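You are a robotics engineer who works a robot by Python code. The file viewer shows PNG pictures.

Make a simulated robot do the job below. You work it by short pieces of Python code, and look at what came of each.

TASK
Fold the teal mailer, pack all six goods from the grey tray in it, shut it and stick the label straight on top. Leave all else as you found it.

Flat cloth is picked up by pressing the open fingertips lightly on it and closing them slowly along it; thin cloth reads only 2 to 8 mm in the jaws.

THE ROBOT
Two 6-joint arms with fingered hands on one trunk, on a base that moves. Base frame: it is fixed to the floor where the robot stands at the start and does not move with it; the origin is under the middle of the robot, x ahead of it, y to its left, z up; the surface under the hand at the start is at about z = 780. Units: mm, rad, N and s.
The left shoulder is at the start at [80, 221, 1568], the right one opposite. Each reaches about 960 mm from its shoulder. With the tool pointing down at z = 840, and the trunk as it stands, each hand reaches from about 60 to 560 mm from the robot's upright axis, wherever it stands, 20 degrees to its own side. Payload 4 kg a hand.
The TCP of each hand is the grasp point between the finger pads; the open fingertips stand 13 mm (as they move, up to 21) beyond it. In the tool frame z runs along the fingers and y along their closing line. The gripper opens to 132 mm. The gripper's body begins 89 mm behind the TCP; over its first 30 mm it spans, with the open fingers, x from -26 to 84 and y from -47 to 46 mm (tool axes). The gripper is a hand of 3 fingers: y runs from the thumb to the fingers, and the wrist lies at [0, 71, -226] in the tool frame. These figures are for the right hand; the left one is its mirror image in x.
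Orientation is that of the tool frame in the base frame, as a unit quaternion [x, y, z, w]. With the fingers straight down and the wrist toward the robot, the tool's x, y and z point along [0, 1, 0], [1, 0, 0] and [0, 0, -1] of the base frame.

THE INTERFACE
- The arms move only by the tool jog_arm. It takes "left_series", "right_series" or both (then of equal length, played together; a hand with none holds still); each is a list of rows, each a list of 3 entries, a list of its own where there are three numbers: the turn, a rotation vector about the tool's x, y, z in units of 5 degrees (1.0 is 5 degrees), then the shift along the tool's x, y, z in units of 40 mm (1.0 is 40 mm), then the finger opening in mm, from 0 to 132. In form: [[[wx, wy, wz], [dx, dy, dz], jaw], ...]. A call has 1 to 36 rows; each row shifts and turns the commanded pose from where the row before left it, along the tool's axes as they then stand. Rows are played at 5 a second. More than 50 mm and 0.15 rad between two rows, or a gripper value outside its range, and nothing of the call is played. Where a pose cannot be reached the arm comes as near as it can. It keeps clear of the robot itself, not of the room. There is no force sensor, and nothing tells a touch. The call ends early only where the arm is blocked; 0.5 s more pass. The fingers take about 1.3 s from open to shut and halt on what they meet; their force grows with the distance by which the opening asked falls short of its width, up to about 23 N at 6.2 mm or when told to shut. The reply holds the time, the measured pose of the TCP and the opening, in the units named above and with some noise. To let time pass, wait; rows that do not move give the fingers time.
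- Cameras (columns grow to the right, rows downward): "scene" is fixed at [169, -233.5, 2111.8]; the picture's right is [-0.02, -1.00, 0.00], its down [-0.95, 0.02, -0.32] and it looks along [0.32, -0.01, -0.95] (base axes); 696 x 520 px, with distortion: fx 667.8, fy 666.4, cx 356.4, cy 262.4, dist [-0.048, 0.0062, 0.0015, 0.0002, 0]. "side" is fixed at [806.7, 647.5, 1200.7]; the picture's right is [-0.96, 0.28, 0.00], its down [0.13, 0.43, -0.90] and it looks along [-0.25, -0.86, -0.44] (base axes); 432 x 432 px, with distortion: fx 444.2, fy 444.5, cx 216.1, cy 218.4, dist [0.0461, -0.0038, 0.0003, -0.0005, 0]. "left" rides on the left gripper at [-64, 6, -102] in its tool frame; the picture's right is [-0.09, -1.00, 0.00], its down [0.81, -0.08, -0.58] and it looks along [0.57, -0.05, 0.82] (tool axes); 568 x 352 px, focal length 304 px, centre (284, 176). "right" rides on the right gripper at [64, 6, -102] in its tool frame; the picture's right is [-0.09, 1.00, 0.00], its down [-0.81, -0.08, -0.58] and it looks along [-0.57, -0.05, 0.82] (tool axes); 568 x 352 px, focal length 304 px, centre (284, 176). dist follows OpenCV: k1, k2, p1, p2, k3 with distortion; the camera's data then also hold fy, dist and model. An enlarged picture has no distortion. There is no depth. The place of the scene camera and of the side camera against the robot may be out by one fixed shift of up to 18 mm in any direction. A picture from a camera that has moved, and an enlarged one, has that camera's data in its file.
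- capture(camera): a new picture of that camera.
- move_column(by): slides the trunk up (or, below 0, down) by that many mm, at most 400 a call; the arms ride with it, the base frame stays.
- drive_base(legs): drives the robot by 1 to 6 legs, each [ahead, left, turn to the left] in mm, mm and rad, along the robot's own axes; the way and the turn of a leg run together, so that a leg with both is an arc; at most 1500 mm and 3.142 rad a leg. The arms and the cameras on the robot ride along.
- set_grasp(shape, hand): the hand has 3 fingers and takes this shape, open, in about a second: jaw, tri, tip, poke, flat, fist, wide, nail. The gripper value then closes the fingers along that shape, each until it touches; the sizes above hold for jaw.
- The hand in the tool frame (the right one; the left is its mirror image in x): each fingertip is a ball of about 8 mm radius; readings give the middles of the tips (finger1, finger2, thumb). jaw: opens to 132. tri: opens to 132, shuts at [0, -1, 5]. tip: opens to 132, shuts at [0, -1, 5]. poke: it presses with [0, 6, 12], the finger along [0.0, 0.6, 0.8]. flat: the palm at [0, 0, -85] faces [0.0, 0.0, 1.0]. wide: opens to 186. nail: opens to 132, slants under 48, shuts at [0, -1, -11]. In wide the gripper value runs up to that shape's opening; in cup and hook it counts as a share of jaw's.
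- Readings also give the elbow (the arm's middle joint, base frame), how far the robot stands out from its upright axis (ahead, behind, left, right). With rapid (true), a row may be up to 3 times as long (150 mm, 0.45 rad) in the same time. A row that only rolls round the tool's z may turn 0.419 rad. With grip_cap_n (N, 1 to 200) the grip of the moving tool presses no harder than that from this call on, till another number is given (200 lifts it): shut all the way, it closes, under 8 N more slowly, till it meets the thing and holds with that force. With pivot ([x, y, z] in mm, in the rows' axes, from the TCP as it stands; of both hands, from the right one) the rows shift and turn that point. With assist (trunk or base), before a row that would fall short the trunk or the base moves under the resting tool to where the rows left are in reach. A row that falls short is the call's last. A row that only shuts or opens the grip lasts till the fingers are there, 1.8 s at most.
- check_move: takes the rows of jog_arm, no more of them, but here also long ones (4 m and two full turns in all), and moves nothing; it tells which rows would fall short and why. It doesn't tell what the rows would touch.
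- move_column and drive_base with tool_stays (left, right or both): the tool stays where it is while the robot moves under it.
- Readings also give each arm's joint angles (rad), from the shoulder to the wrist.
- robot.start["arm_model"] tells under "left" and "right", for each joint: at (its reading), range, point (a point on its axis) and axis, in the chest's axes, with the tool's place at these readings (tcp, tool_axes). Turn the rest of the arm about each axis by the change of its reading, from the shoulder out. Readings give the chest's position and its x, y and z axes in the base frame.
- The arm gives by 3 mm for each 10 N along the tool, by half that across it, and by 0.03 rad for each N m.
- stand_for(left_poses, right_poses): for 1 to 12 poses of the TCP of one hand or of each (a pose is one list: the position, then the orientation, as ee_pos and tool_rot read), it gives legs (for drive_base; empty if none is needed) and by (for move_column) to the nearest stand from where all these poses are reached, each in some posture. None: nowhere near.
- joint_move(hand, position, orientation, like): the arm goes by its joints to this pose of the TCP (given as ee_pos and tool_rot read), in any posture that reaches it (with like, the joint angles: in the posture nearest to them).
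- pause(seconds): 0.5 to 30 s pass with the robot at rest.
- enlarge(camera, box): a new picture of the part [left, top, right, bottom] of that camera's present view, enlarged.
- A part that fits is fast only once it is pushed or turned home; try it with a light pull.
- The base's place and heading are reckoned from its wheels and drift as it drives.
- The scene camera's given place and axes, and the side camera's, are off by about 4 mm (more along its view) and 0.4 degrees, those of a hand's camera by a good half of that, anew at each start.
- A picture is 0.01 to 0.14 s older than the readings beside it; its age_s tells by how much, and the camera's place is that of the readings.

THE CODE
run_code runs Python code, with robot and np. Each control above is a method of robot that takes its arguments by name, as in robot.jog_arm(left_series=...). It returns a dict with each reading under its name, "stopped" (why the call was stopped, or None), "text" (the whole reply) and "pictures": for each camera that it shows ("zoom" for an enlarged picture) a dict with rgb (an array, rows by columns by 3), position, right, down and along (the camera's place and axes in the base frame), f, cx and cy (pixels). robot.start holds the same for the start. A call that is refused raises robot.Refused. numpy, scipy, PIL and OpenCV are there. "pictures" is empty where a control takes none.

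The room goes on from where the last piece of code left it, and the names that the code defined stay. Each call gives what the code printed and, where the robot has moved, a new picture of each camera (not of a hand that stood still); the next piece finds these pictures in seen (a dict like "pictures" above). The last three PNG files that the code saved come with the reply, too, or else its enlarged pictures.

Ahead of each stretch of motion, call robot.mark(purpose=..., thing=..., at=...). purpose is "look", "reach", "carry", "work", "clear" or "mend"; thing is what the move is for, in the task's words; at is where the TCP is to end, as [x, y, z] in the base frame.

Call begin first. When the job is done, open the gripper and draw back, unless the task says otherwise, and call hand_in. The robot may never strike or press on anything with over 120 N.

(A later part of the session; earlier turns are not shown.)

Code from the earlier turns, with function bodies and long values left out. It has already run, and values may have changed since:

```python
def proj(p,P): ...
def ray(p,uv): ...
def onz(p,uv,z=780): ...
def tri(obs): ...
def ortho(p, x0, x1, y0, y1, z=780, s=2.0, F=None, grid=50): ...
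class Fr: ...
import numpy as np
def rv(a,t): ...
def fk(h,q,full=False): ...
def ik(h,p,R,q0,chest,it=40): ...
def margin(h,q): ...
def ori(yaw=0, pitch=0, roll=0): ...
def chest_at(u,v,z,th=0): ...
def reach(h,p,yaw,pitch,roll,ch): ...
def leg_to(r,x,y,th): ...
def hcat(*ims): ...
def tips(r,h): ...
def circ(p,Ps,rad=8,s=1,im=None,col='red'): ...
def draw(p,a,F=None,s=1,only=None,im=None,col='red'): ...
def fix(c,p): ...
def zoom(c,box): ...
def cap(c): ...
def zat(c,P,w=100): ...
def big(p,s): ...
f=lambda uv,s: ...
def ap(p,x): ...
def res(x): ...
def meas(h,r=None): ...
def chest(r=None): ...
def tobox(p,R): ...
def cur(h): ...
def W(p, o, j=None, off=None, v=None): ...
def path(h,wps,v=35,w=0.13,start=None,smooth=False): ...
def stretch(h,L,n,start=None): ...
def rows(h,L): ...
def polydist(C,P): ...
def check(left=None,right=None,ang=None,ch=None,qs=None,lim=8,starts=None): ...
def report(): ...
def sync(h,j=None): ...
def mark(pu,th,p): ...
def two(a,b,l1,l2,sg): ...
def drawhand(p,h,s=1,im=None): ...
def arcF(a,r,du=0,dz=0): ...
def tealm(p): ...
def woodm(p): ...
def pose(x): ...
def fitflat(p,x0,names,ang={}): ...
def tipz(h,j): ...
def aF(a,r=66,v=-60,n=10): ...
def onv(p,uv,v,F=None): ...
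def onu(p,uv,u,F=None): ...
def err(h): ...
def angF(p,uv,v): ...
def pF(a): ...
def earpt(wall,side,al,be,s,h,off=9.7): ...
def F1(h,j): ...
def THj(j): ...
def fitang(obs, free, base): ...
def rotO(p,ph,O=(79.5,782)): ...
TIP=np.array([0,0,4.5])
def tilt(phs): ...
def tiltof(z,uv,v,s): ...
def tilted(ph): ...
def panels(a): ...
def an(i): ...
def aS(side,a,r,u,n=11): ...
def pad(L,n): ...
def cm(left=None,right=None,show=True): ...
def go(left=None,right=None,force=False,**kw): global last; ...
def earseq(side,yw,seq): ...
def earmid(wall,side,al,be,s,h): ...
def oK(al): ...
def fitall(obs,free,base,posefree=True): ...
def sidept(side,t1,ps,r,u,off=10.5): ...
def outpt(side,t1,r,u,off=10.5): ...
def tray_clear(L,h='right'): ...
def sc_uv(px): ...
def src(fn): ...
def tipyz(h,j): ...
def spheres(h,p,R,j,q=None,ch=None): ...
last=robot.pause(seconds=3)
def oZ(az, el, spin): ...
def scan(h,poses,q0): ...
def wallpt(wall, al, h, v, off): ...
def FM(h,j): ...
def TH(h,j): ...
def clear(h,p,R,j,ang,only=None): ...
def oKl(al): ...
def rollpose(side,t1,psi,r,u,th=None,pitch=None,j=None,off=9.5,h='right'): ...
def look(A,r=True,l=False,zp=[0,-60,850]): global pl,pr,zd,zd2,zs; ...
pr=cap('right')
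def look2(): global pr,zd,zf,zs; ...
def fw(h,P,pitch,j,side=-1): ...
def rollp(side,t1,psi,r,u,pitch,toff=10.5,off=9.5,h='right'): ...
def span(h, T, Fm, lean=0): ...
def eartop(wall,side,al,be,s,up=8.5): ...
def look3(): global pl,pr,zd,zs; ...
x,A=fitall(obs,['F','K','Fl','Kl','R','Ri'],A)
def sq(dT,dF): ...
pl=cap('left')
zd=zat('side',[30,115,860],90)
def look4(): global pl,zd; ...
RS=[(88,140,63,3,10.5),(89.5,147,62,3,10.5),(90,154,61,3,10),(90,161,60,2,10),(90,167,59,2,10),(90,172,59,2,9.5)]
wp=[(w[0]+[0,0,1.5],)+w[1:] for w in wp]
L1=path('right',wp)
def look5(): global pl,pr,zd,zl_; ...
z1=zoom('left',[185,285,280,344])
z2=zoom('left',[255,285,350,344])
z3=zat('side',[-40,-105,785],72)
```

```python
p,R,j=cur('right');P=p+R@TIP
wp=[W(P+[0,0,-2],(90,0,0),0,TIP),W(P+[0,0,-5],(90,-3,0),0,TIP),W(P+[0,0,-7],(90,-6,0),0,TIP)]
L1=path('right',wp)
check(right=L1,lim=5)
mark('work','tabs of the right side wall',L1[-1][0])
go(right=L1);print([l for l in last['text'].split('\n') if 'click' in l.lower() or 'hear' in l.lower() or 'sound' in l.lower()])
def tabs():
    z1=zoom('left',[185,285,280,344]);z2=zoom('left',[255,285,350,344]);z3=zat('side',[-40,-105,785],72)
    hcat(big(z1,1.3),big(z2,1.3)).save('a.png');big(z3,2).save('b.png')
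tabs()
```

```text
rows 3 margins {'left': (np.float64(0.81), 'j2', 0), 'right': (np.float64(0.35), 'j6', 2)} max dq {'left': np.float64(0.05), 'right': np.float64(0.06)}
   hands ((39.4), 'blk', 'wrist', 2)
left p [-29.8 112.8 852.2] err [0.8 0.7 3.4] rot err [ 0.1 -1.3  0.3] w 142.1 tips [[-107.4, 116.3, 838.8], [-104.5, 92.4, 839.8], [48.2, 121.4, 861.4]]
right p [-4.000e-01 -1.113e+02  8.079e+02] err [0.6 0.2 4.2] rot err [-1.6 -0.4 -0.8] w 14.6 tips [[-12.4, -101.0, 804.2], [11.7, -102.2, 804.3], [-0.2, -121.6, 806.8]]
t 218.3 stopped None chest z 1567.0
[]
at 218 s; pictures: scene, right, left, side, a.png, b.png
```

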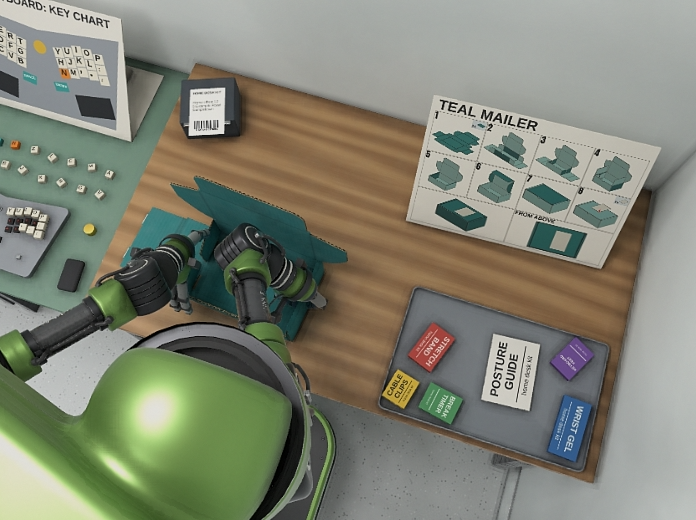

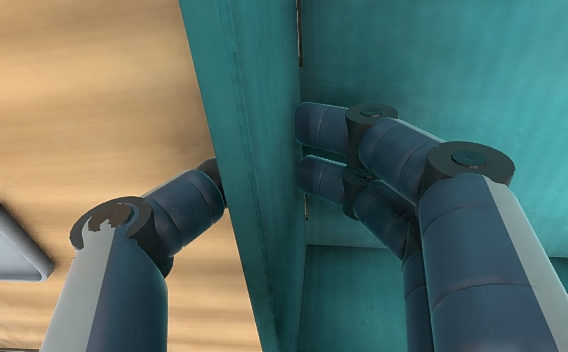

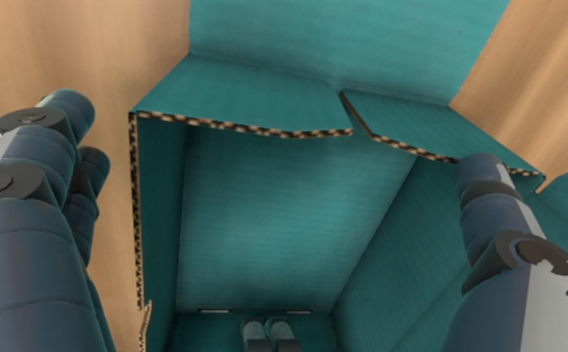

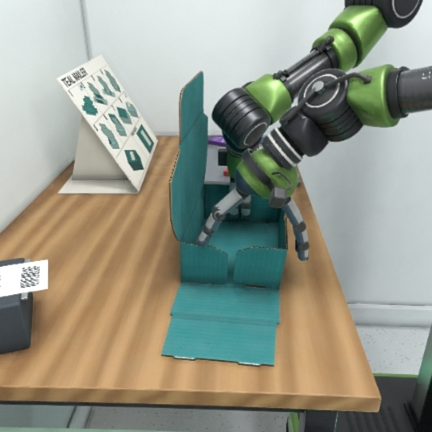

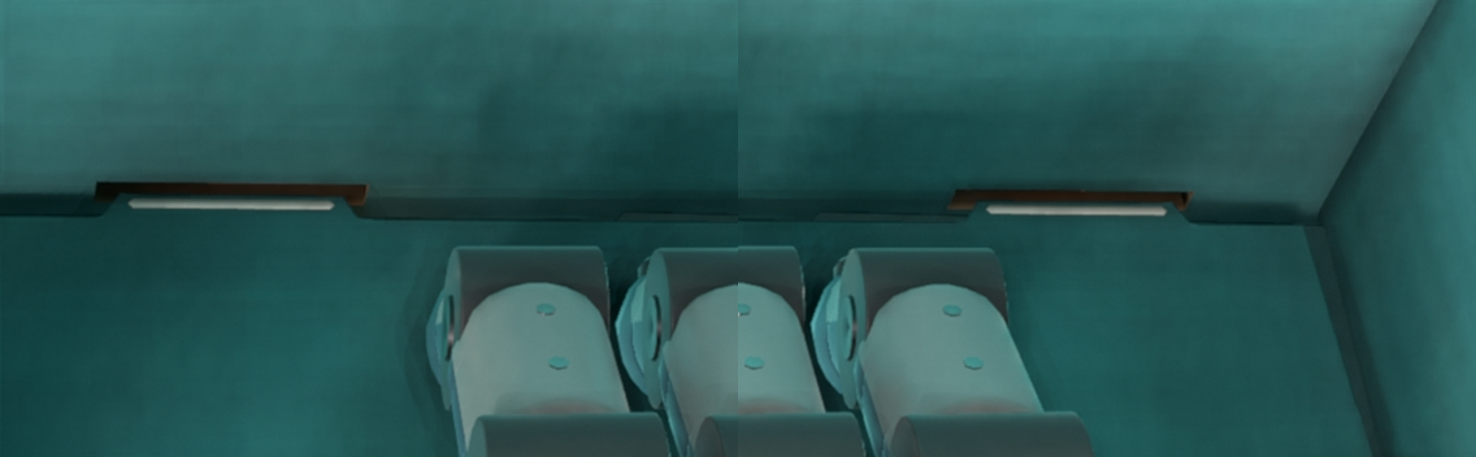

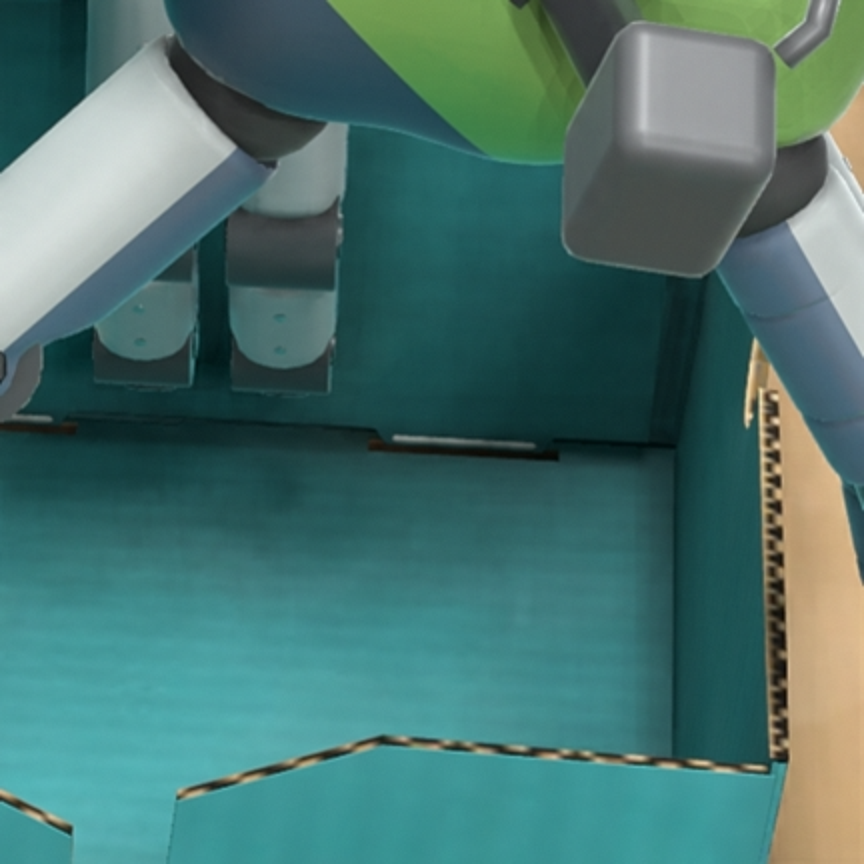

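```python
zd2=zat('side',[0,170,790],200);x,_=fitflat(zd2,[0,8,-1],['L','Li']);print(x);B=pose(x)
z1=zat('side',[-42,281,783],72);z2=zat('scene',[42,281,783],116);z3=zat('scene',[70,-117,860],116);z4=zat('scene',[-70,-117,860],116)
hcat(big(z1,1.8),big(z2,1.15)).save('a.png');hcat(big(z3,1.15),big(z4,1.15)).save('b.png')
z5=zoom('right',[170,0,400,143]);z6=zoom('right',[190,209,420,352]);hcat(big(z5,1.4),big(z6,1.4)).save('c.png')
```

```text
[ 2.21  7.73 -2.01]
at 218 s; pictures: a.png, b.png, c.png
```

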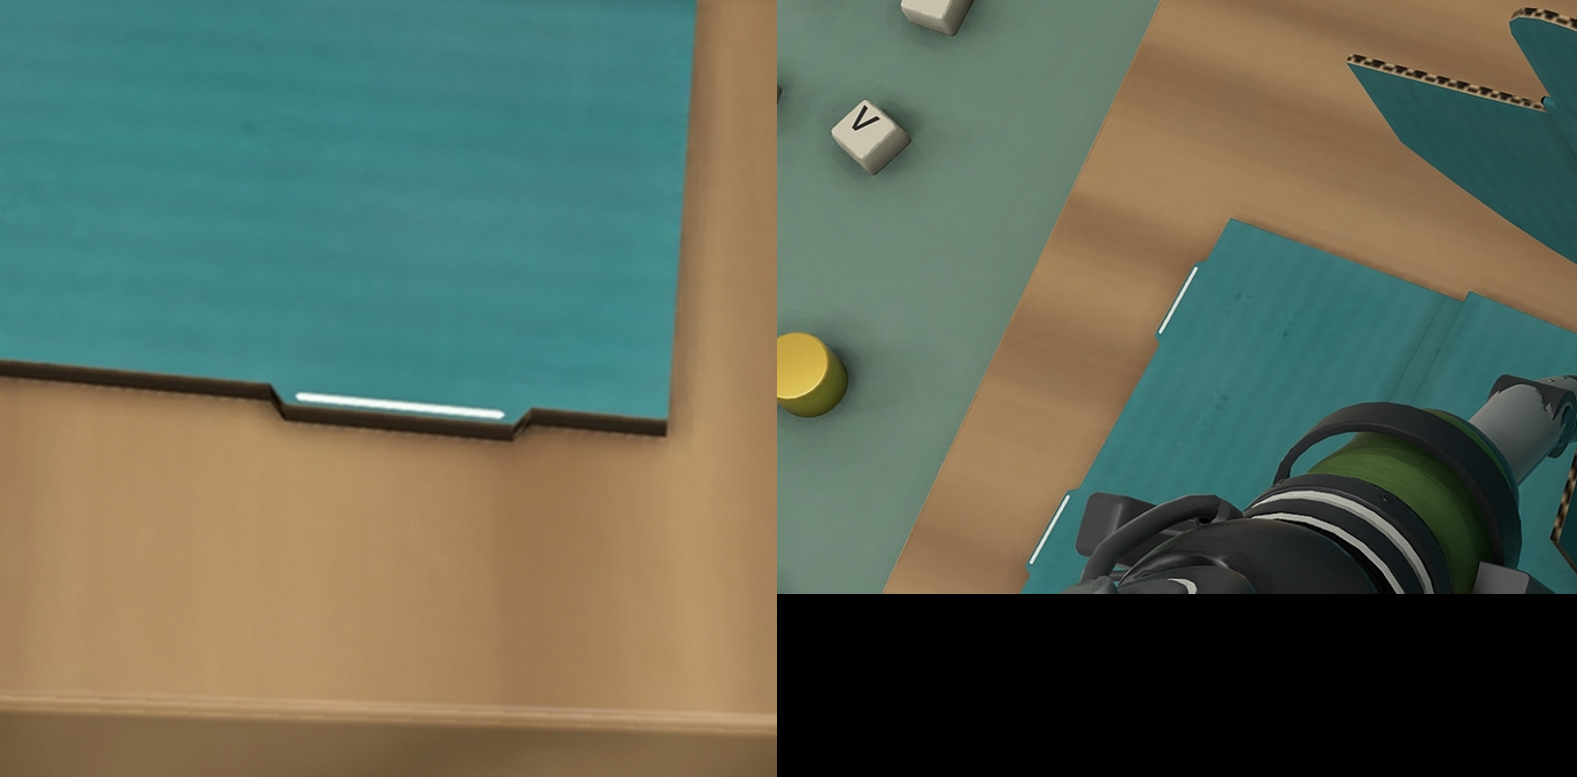

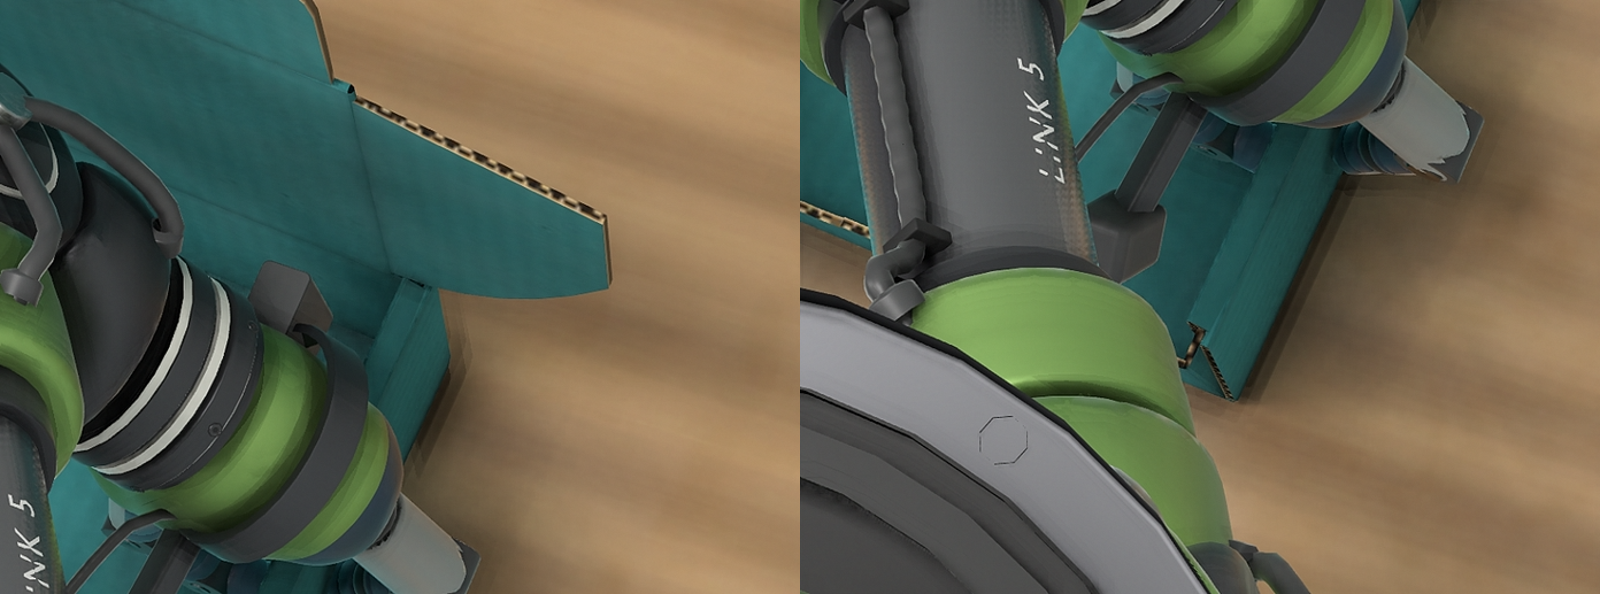

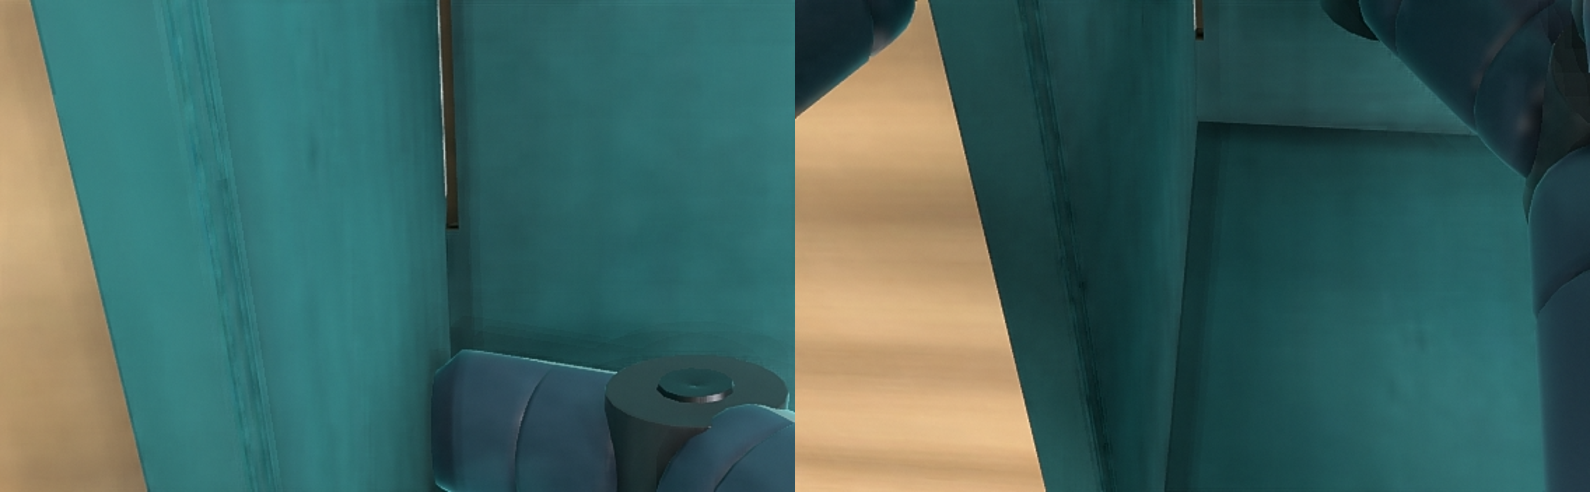

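```python
A.update(K=88,F=88,R=90,Ri=180,Kl=92,Fl=90)
zd=zat('side',[0,115,830],130);pl=cap('left');zs=zat('scene',[0,0,850],200)
hcat(circ(zd,tips(last,'left'),8.3,1.6,draw(zd,A,s=1.6)),draw(pl,A,s=1.6)).save('a.png');draw(zs,A,s=1.6).save('b.png');report()
```

```text
left p [-35.7 103.9 852.2] err [0.8 0.7 3.4] rot err [ 0.1 -1.3  0.3] w 142.1 tips [[-113.3, 104.7, 838.8], [-109.6, 80.9, 839.8], [41.9, 115.3, 861.4]]
right p [   1.5 -119.1  807.9] err [0.6 0.2 4.2] rot err [-1.6 -0.5 -0.8] w 14.6 tips [[-10.7, -109.2, 804.2], [13.4, -109.5, 804.3], [2.1, -129.3, 806.8]]
t 218.3 stopped None chest z 1567.0
at 218 s; pictures: a.png, b.png
```

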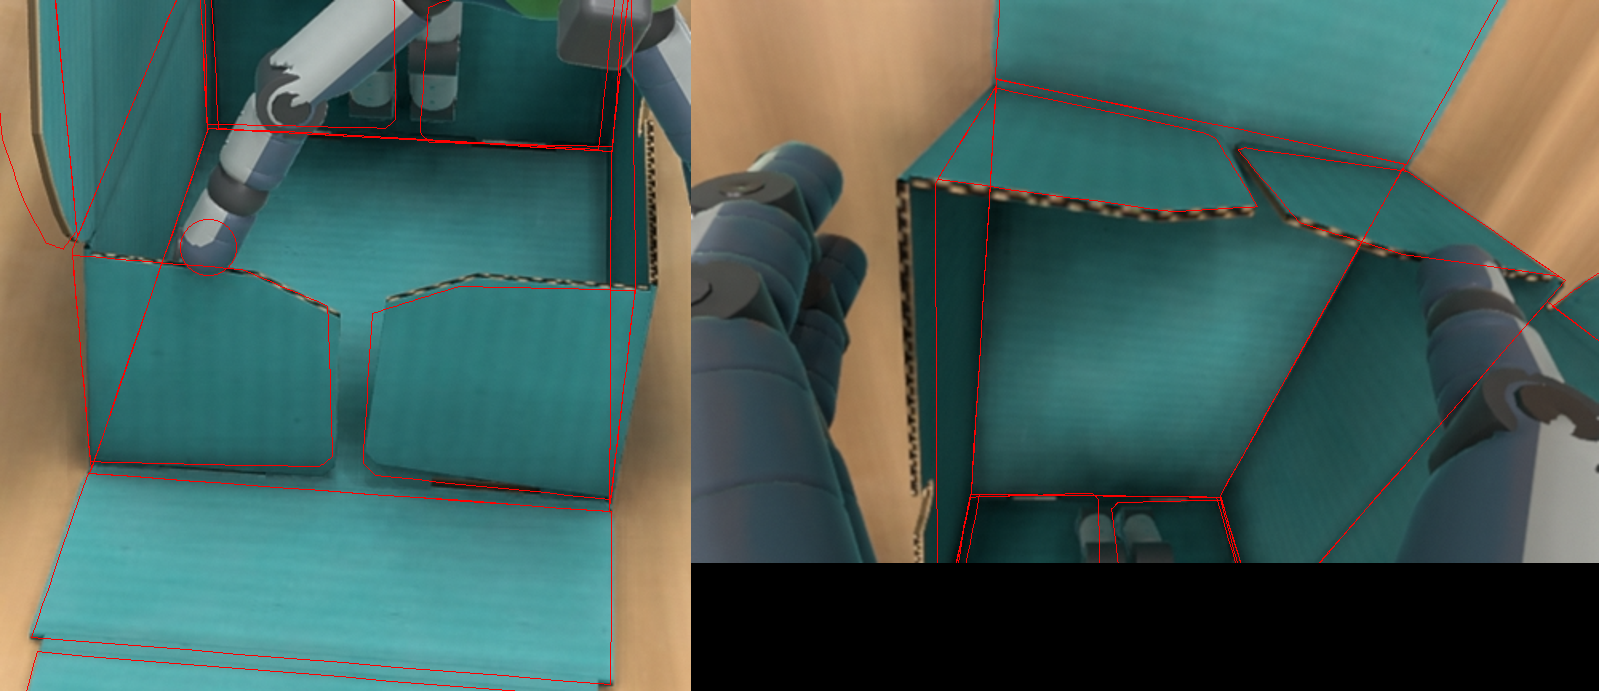

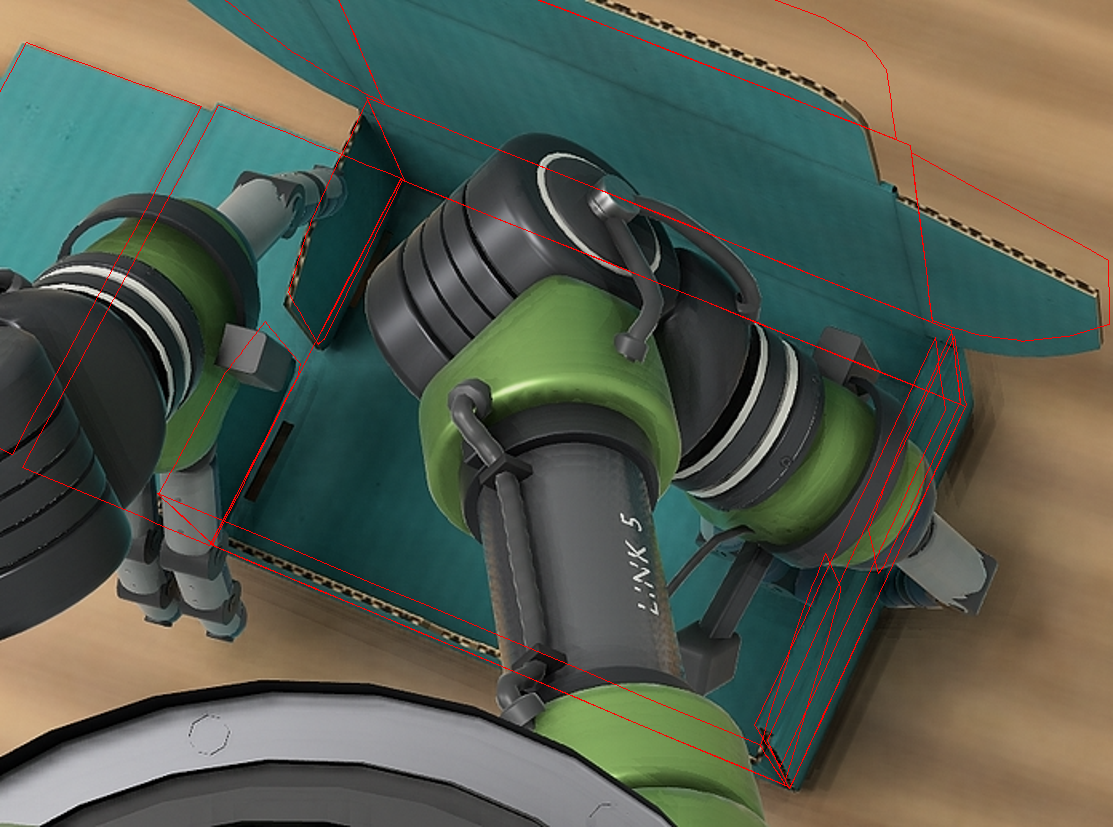

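```python
A.update(K=90.5,F=83,lid=3)
p,R,j=cur('left');Tc=p+R@TH('left',j);Fc=p+R@FM('left',j);print(Tc,Fc)
wp=[span('left',Tc+[0,0,-2.5],Fc+[4,3,0]),span('left',Tc+[0,0,-4],Fc+[9,6,1]),span('left',Tc+[0,0,-4.5],Fc+[14,9,2]),span('left',Tc+[0,0,-4.5],Fc+[19,10,2]),span('left',Tc+[0,0,-4.5],Fc+[23,10,2])]
L1=path('left',wp)
for p_,R_,j_ in L1: print((p_+R_@FM('left',j_)).round(0),(p_+R_@TH('left',j_)).round(0),round(j_))
check(left=L1,lim=5)
mark('work','front and back walls of the teal mailer',L1[-1][0])
go(left=L1,grip_cap_n=9)
p,R,j=cur('right');P=p+R@TIP
R1=path('right',[W(P+[0,1.5,2],(90,-2,0),0,TIP),W(P+[0,3,3],(90,1,0),0,TIP)])
mark('work','tabs of the right side wall',R1[-1][0])
go(right=R1,grip_cap_n=10)
A.update(F=89)
zd=zat('side',[0,115,830],130);pl=cap('left');z1=zat('left',[0,-112,785],130);z3=zat('side',[-40,-105,785],72)
hcat(circ(zd,tips(last,'left'),8.3,1.6,draw(zd,A,s=1.6)),big(z3,1.8)).save('a.png');big(z1,2.4).save('b.png')
```

```text
[ 41.30720867 114.19133346 855.80493801] [-112.99917351   92.3663575   838.56654597]
[-109.   95.  838.] [ 41. 114. 854.] 135
[-104.   98.  839.] [ 41. 114. 852.] 130
[-99. 101. 840.] [ 41. 114. 852.] 124
[-94. 102. 840.] [ 41. 114. 852.] 119
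[-90. 102. 840.] [ 41. 114. 852.] 115
rows 5 margins {'left': (np.float64(0.7), 'j7', 3), 'right': (np.float64(0.35), 'j6', 4)} max dq {'left': np.float64(0.1), 'right': np.float64(0.04)}
   hands ((39.2), 'blk', 'wrist', 4)
left p [-26.3 108.1 857.3] err [-1.1 -0.1  6.7] rot err [ 0.2 -2.2 -0. ] w 123.1 tips [[-92.1, 113.9, 843.8], [-90.7, 90.1, 842.8], [42.6, 114.2, 860.9]]
right p [   1.5 -119.   807.9] err [0.5 0.3 4.2] rot err [-1.6 -0.5 -0.8] w 14.7 tips [[-10.9, -108.5, 804.2], [13.3, -109.5, 804.3], [2.1, -129.2, 806.8]]
t 219.9 stopped None chest z 1567.4
left p [-24.4 108.4 857.5] err [0.9 0.2 6.9] rot err [ 0.1 -2.1 -0. ] w 117.4 tips [[-85.1, 115.0, 843.5], [-84.7, 91.0, 844.7], [42.0, 114.4, 860.2]]
right p [   1.6 -119.   808. ] err [ 0.6 -2.1  1.2] rot err [-2.1 -0.2 -0.6] w 14.7 tips [[-10.9, -107.4, 804.7], [13.4, -108.2, 804.3], [1.1, -129.1, 805.8]]
t 220.9 stopped None chest z 1568.0
at 221 s; pictures: scene, right, left, side, a.png, b.png
```

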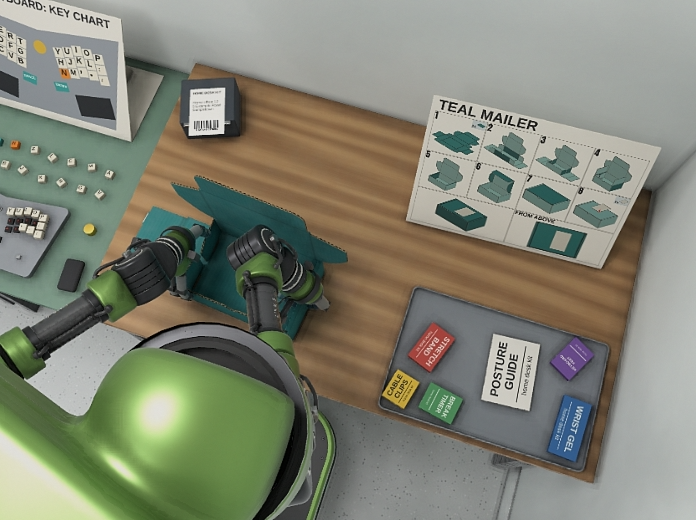

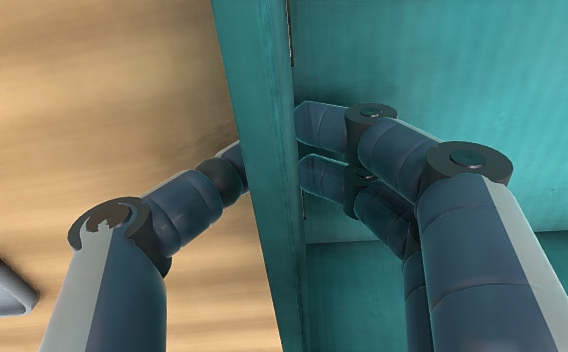

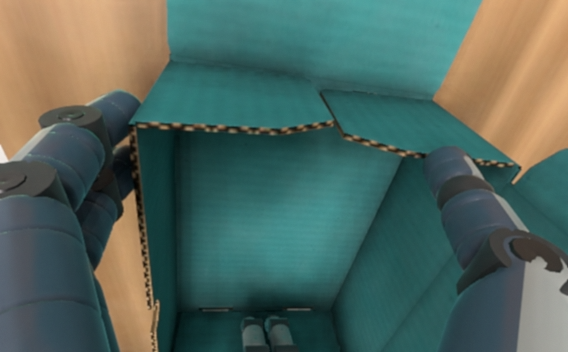

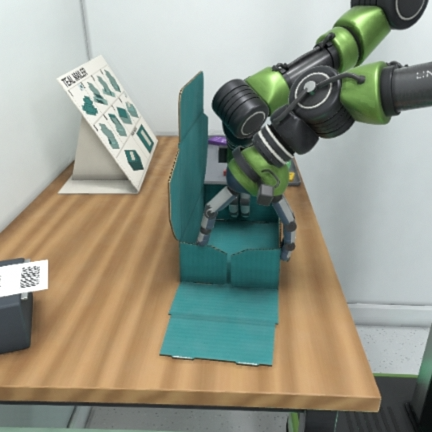

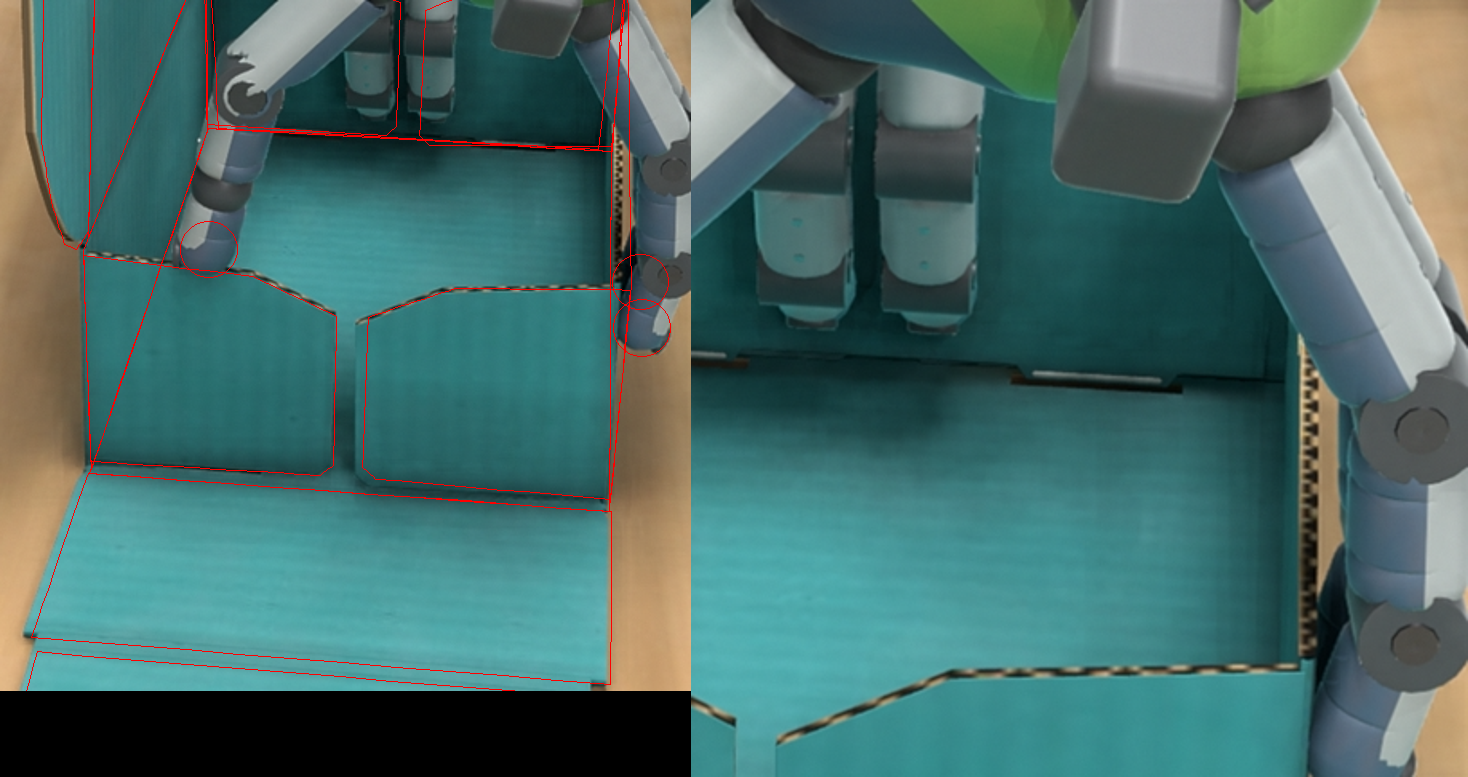

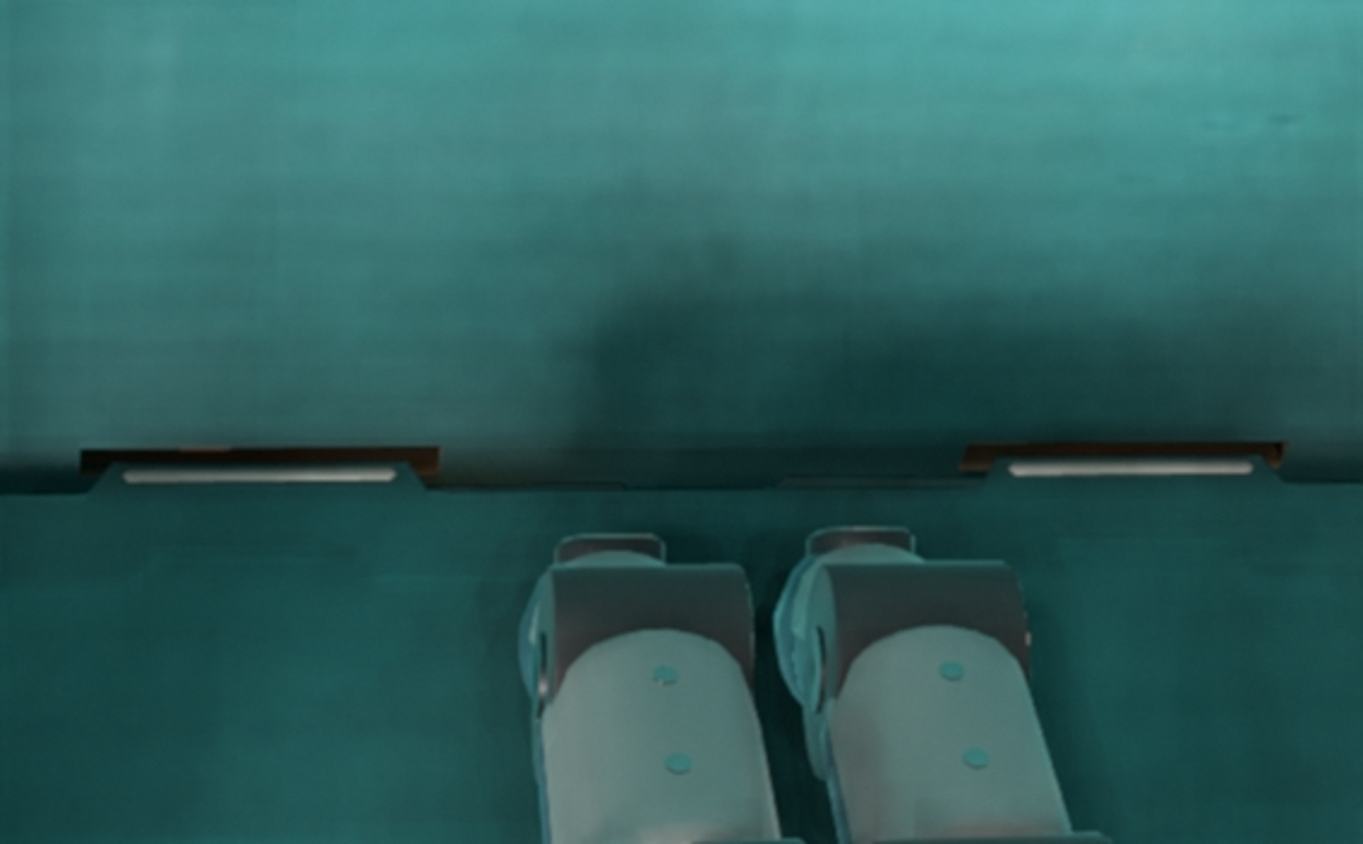

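```python
p,R,j=cur('right');P=p+R@TIP
R1=path('right',[W(P+[0,1,1.5],(90,1,0),11,TIP)])
mark('work','tabs of the right side wall',R1[-1][0])
go(right=R1)
z1=zat('left',[0,-112,785],130);z3=zat('side',[-40,-105,785],72);pr=cap('right')
hcat(big(pr,1.3),big(z3,1.8)).save('a.png');big(z1,2.4).save('b.png')
```

```text
left p [-24.3 108.6 857.1] err [0.9 0.4 6.5] rot err [ 0.2 -1.9  0.1] w 115.2 tips [[-87.4, 114.8, 843.4], [-84.6, 91.0, 844.5], [45.2, 115.0, 861.2]]
right p [   1.6 -118.7  808.2] err [ 0.6 -2.9 -0.1] rot err [-2.2 -0.2 -0.4] w 14.2 tips [[-10.9, -107.2, 804.9], [13.4, -108.0, 804.5], [1.1, -128.9, 806.0]]
t 221.9 stopped None chest z 1568.0
at 222 s; pictures: scene, side, a.png, b.png
```

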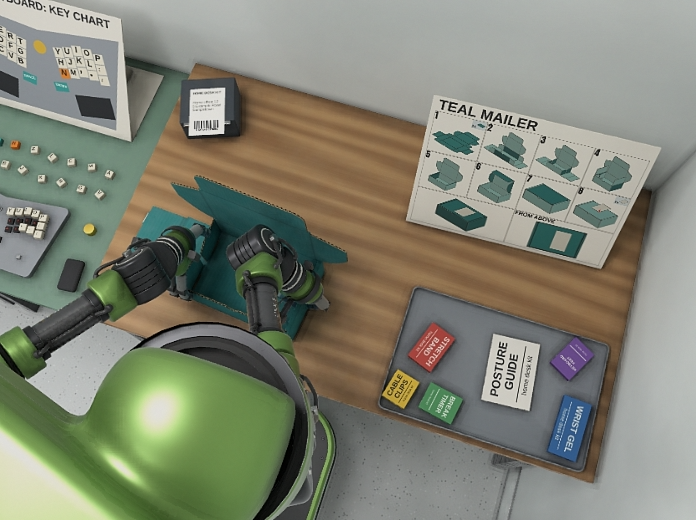

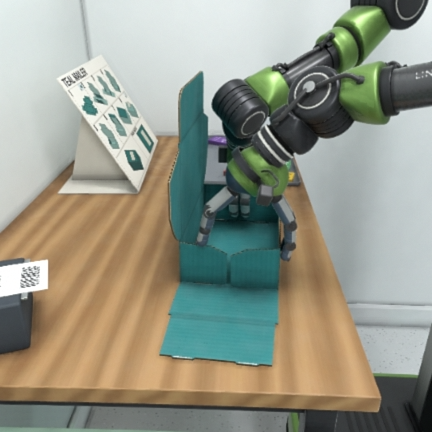

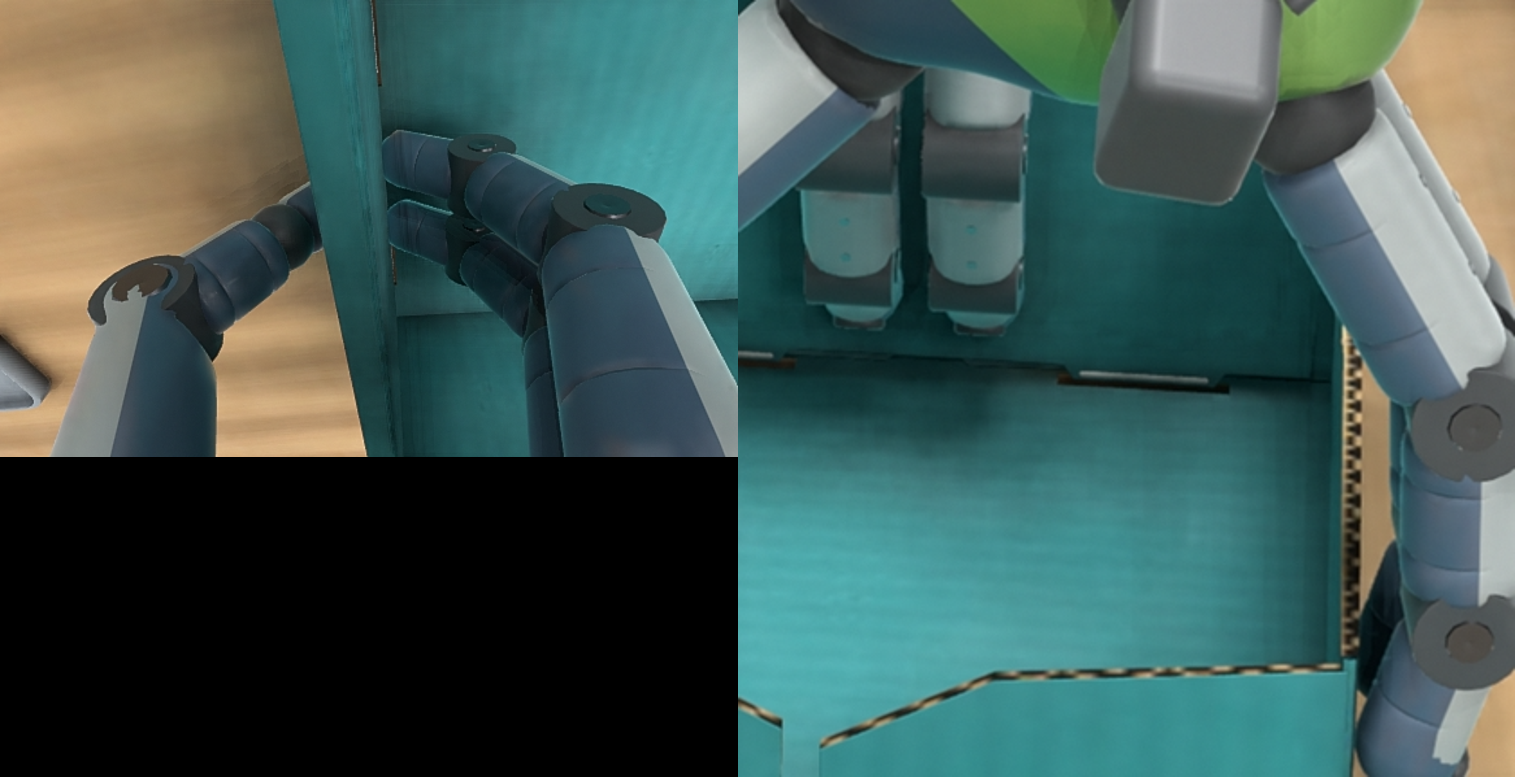

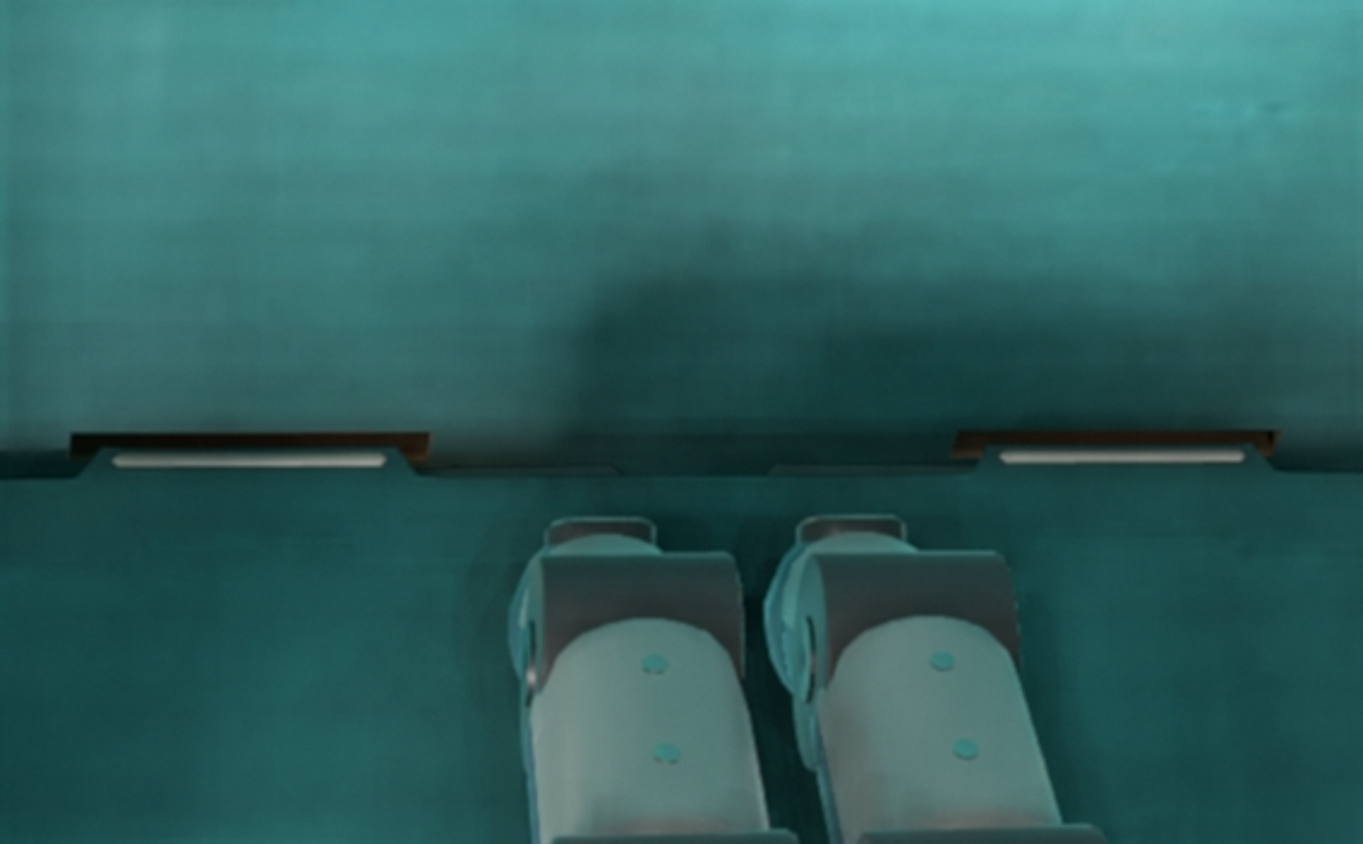

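```python
p,R,j=cur('right');P=p+R@TIP
R1=path('right',[W(P+[0,0,0],(90,1,0),18,TIP)])
go(right=R1)
z1=zat('left',[0,-112,785],130);z3=zat('side',[-40,-105,785],72);pr=cap('right')
hcat(big(pr,1.3),big(z3,1.8)).save('a.png');big(z1,2.4).save('b.png')
```

```text
left p [-23.5 107.7 858.3] err [ 1.7 -0.5  7.7] rot err [ 0.2 -1.9  0.1] w 115.2 tips [[-86.6, 113.9, 844.6], [-84.2, 89.8, 846.4], [46.0, 114.2, 862.4]]
right p [   2.9 -115.7  806.5] err [ 1.9  0.1 -1.8] rot err [-2.1 -0.2 -0.4] w 18.5 tips [[-8.9, -101.9, 803.2], [14.3, -101.1, 802.1], [2.6, -129.2, 805.4]]
t 222.7 stopped None chest z 1567.6
at 223 s; pictures: scene, right, side, a.png, b.png
```

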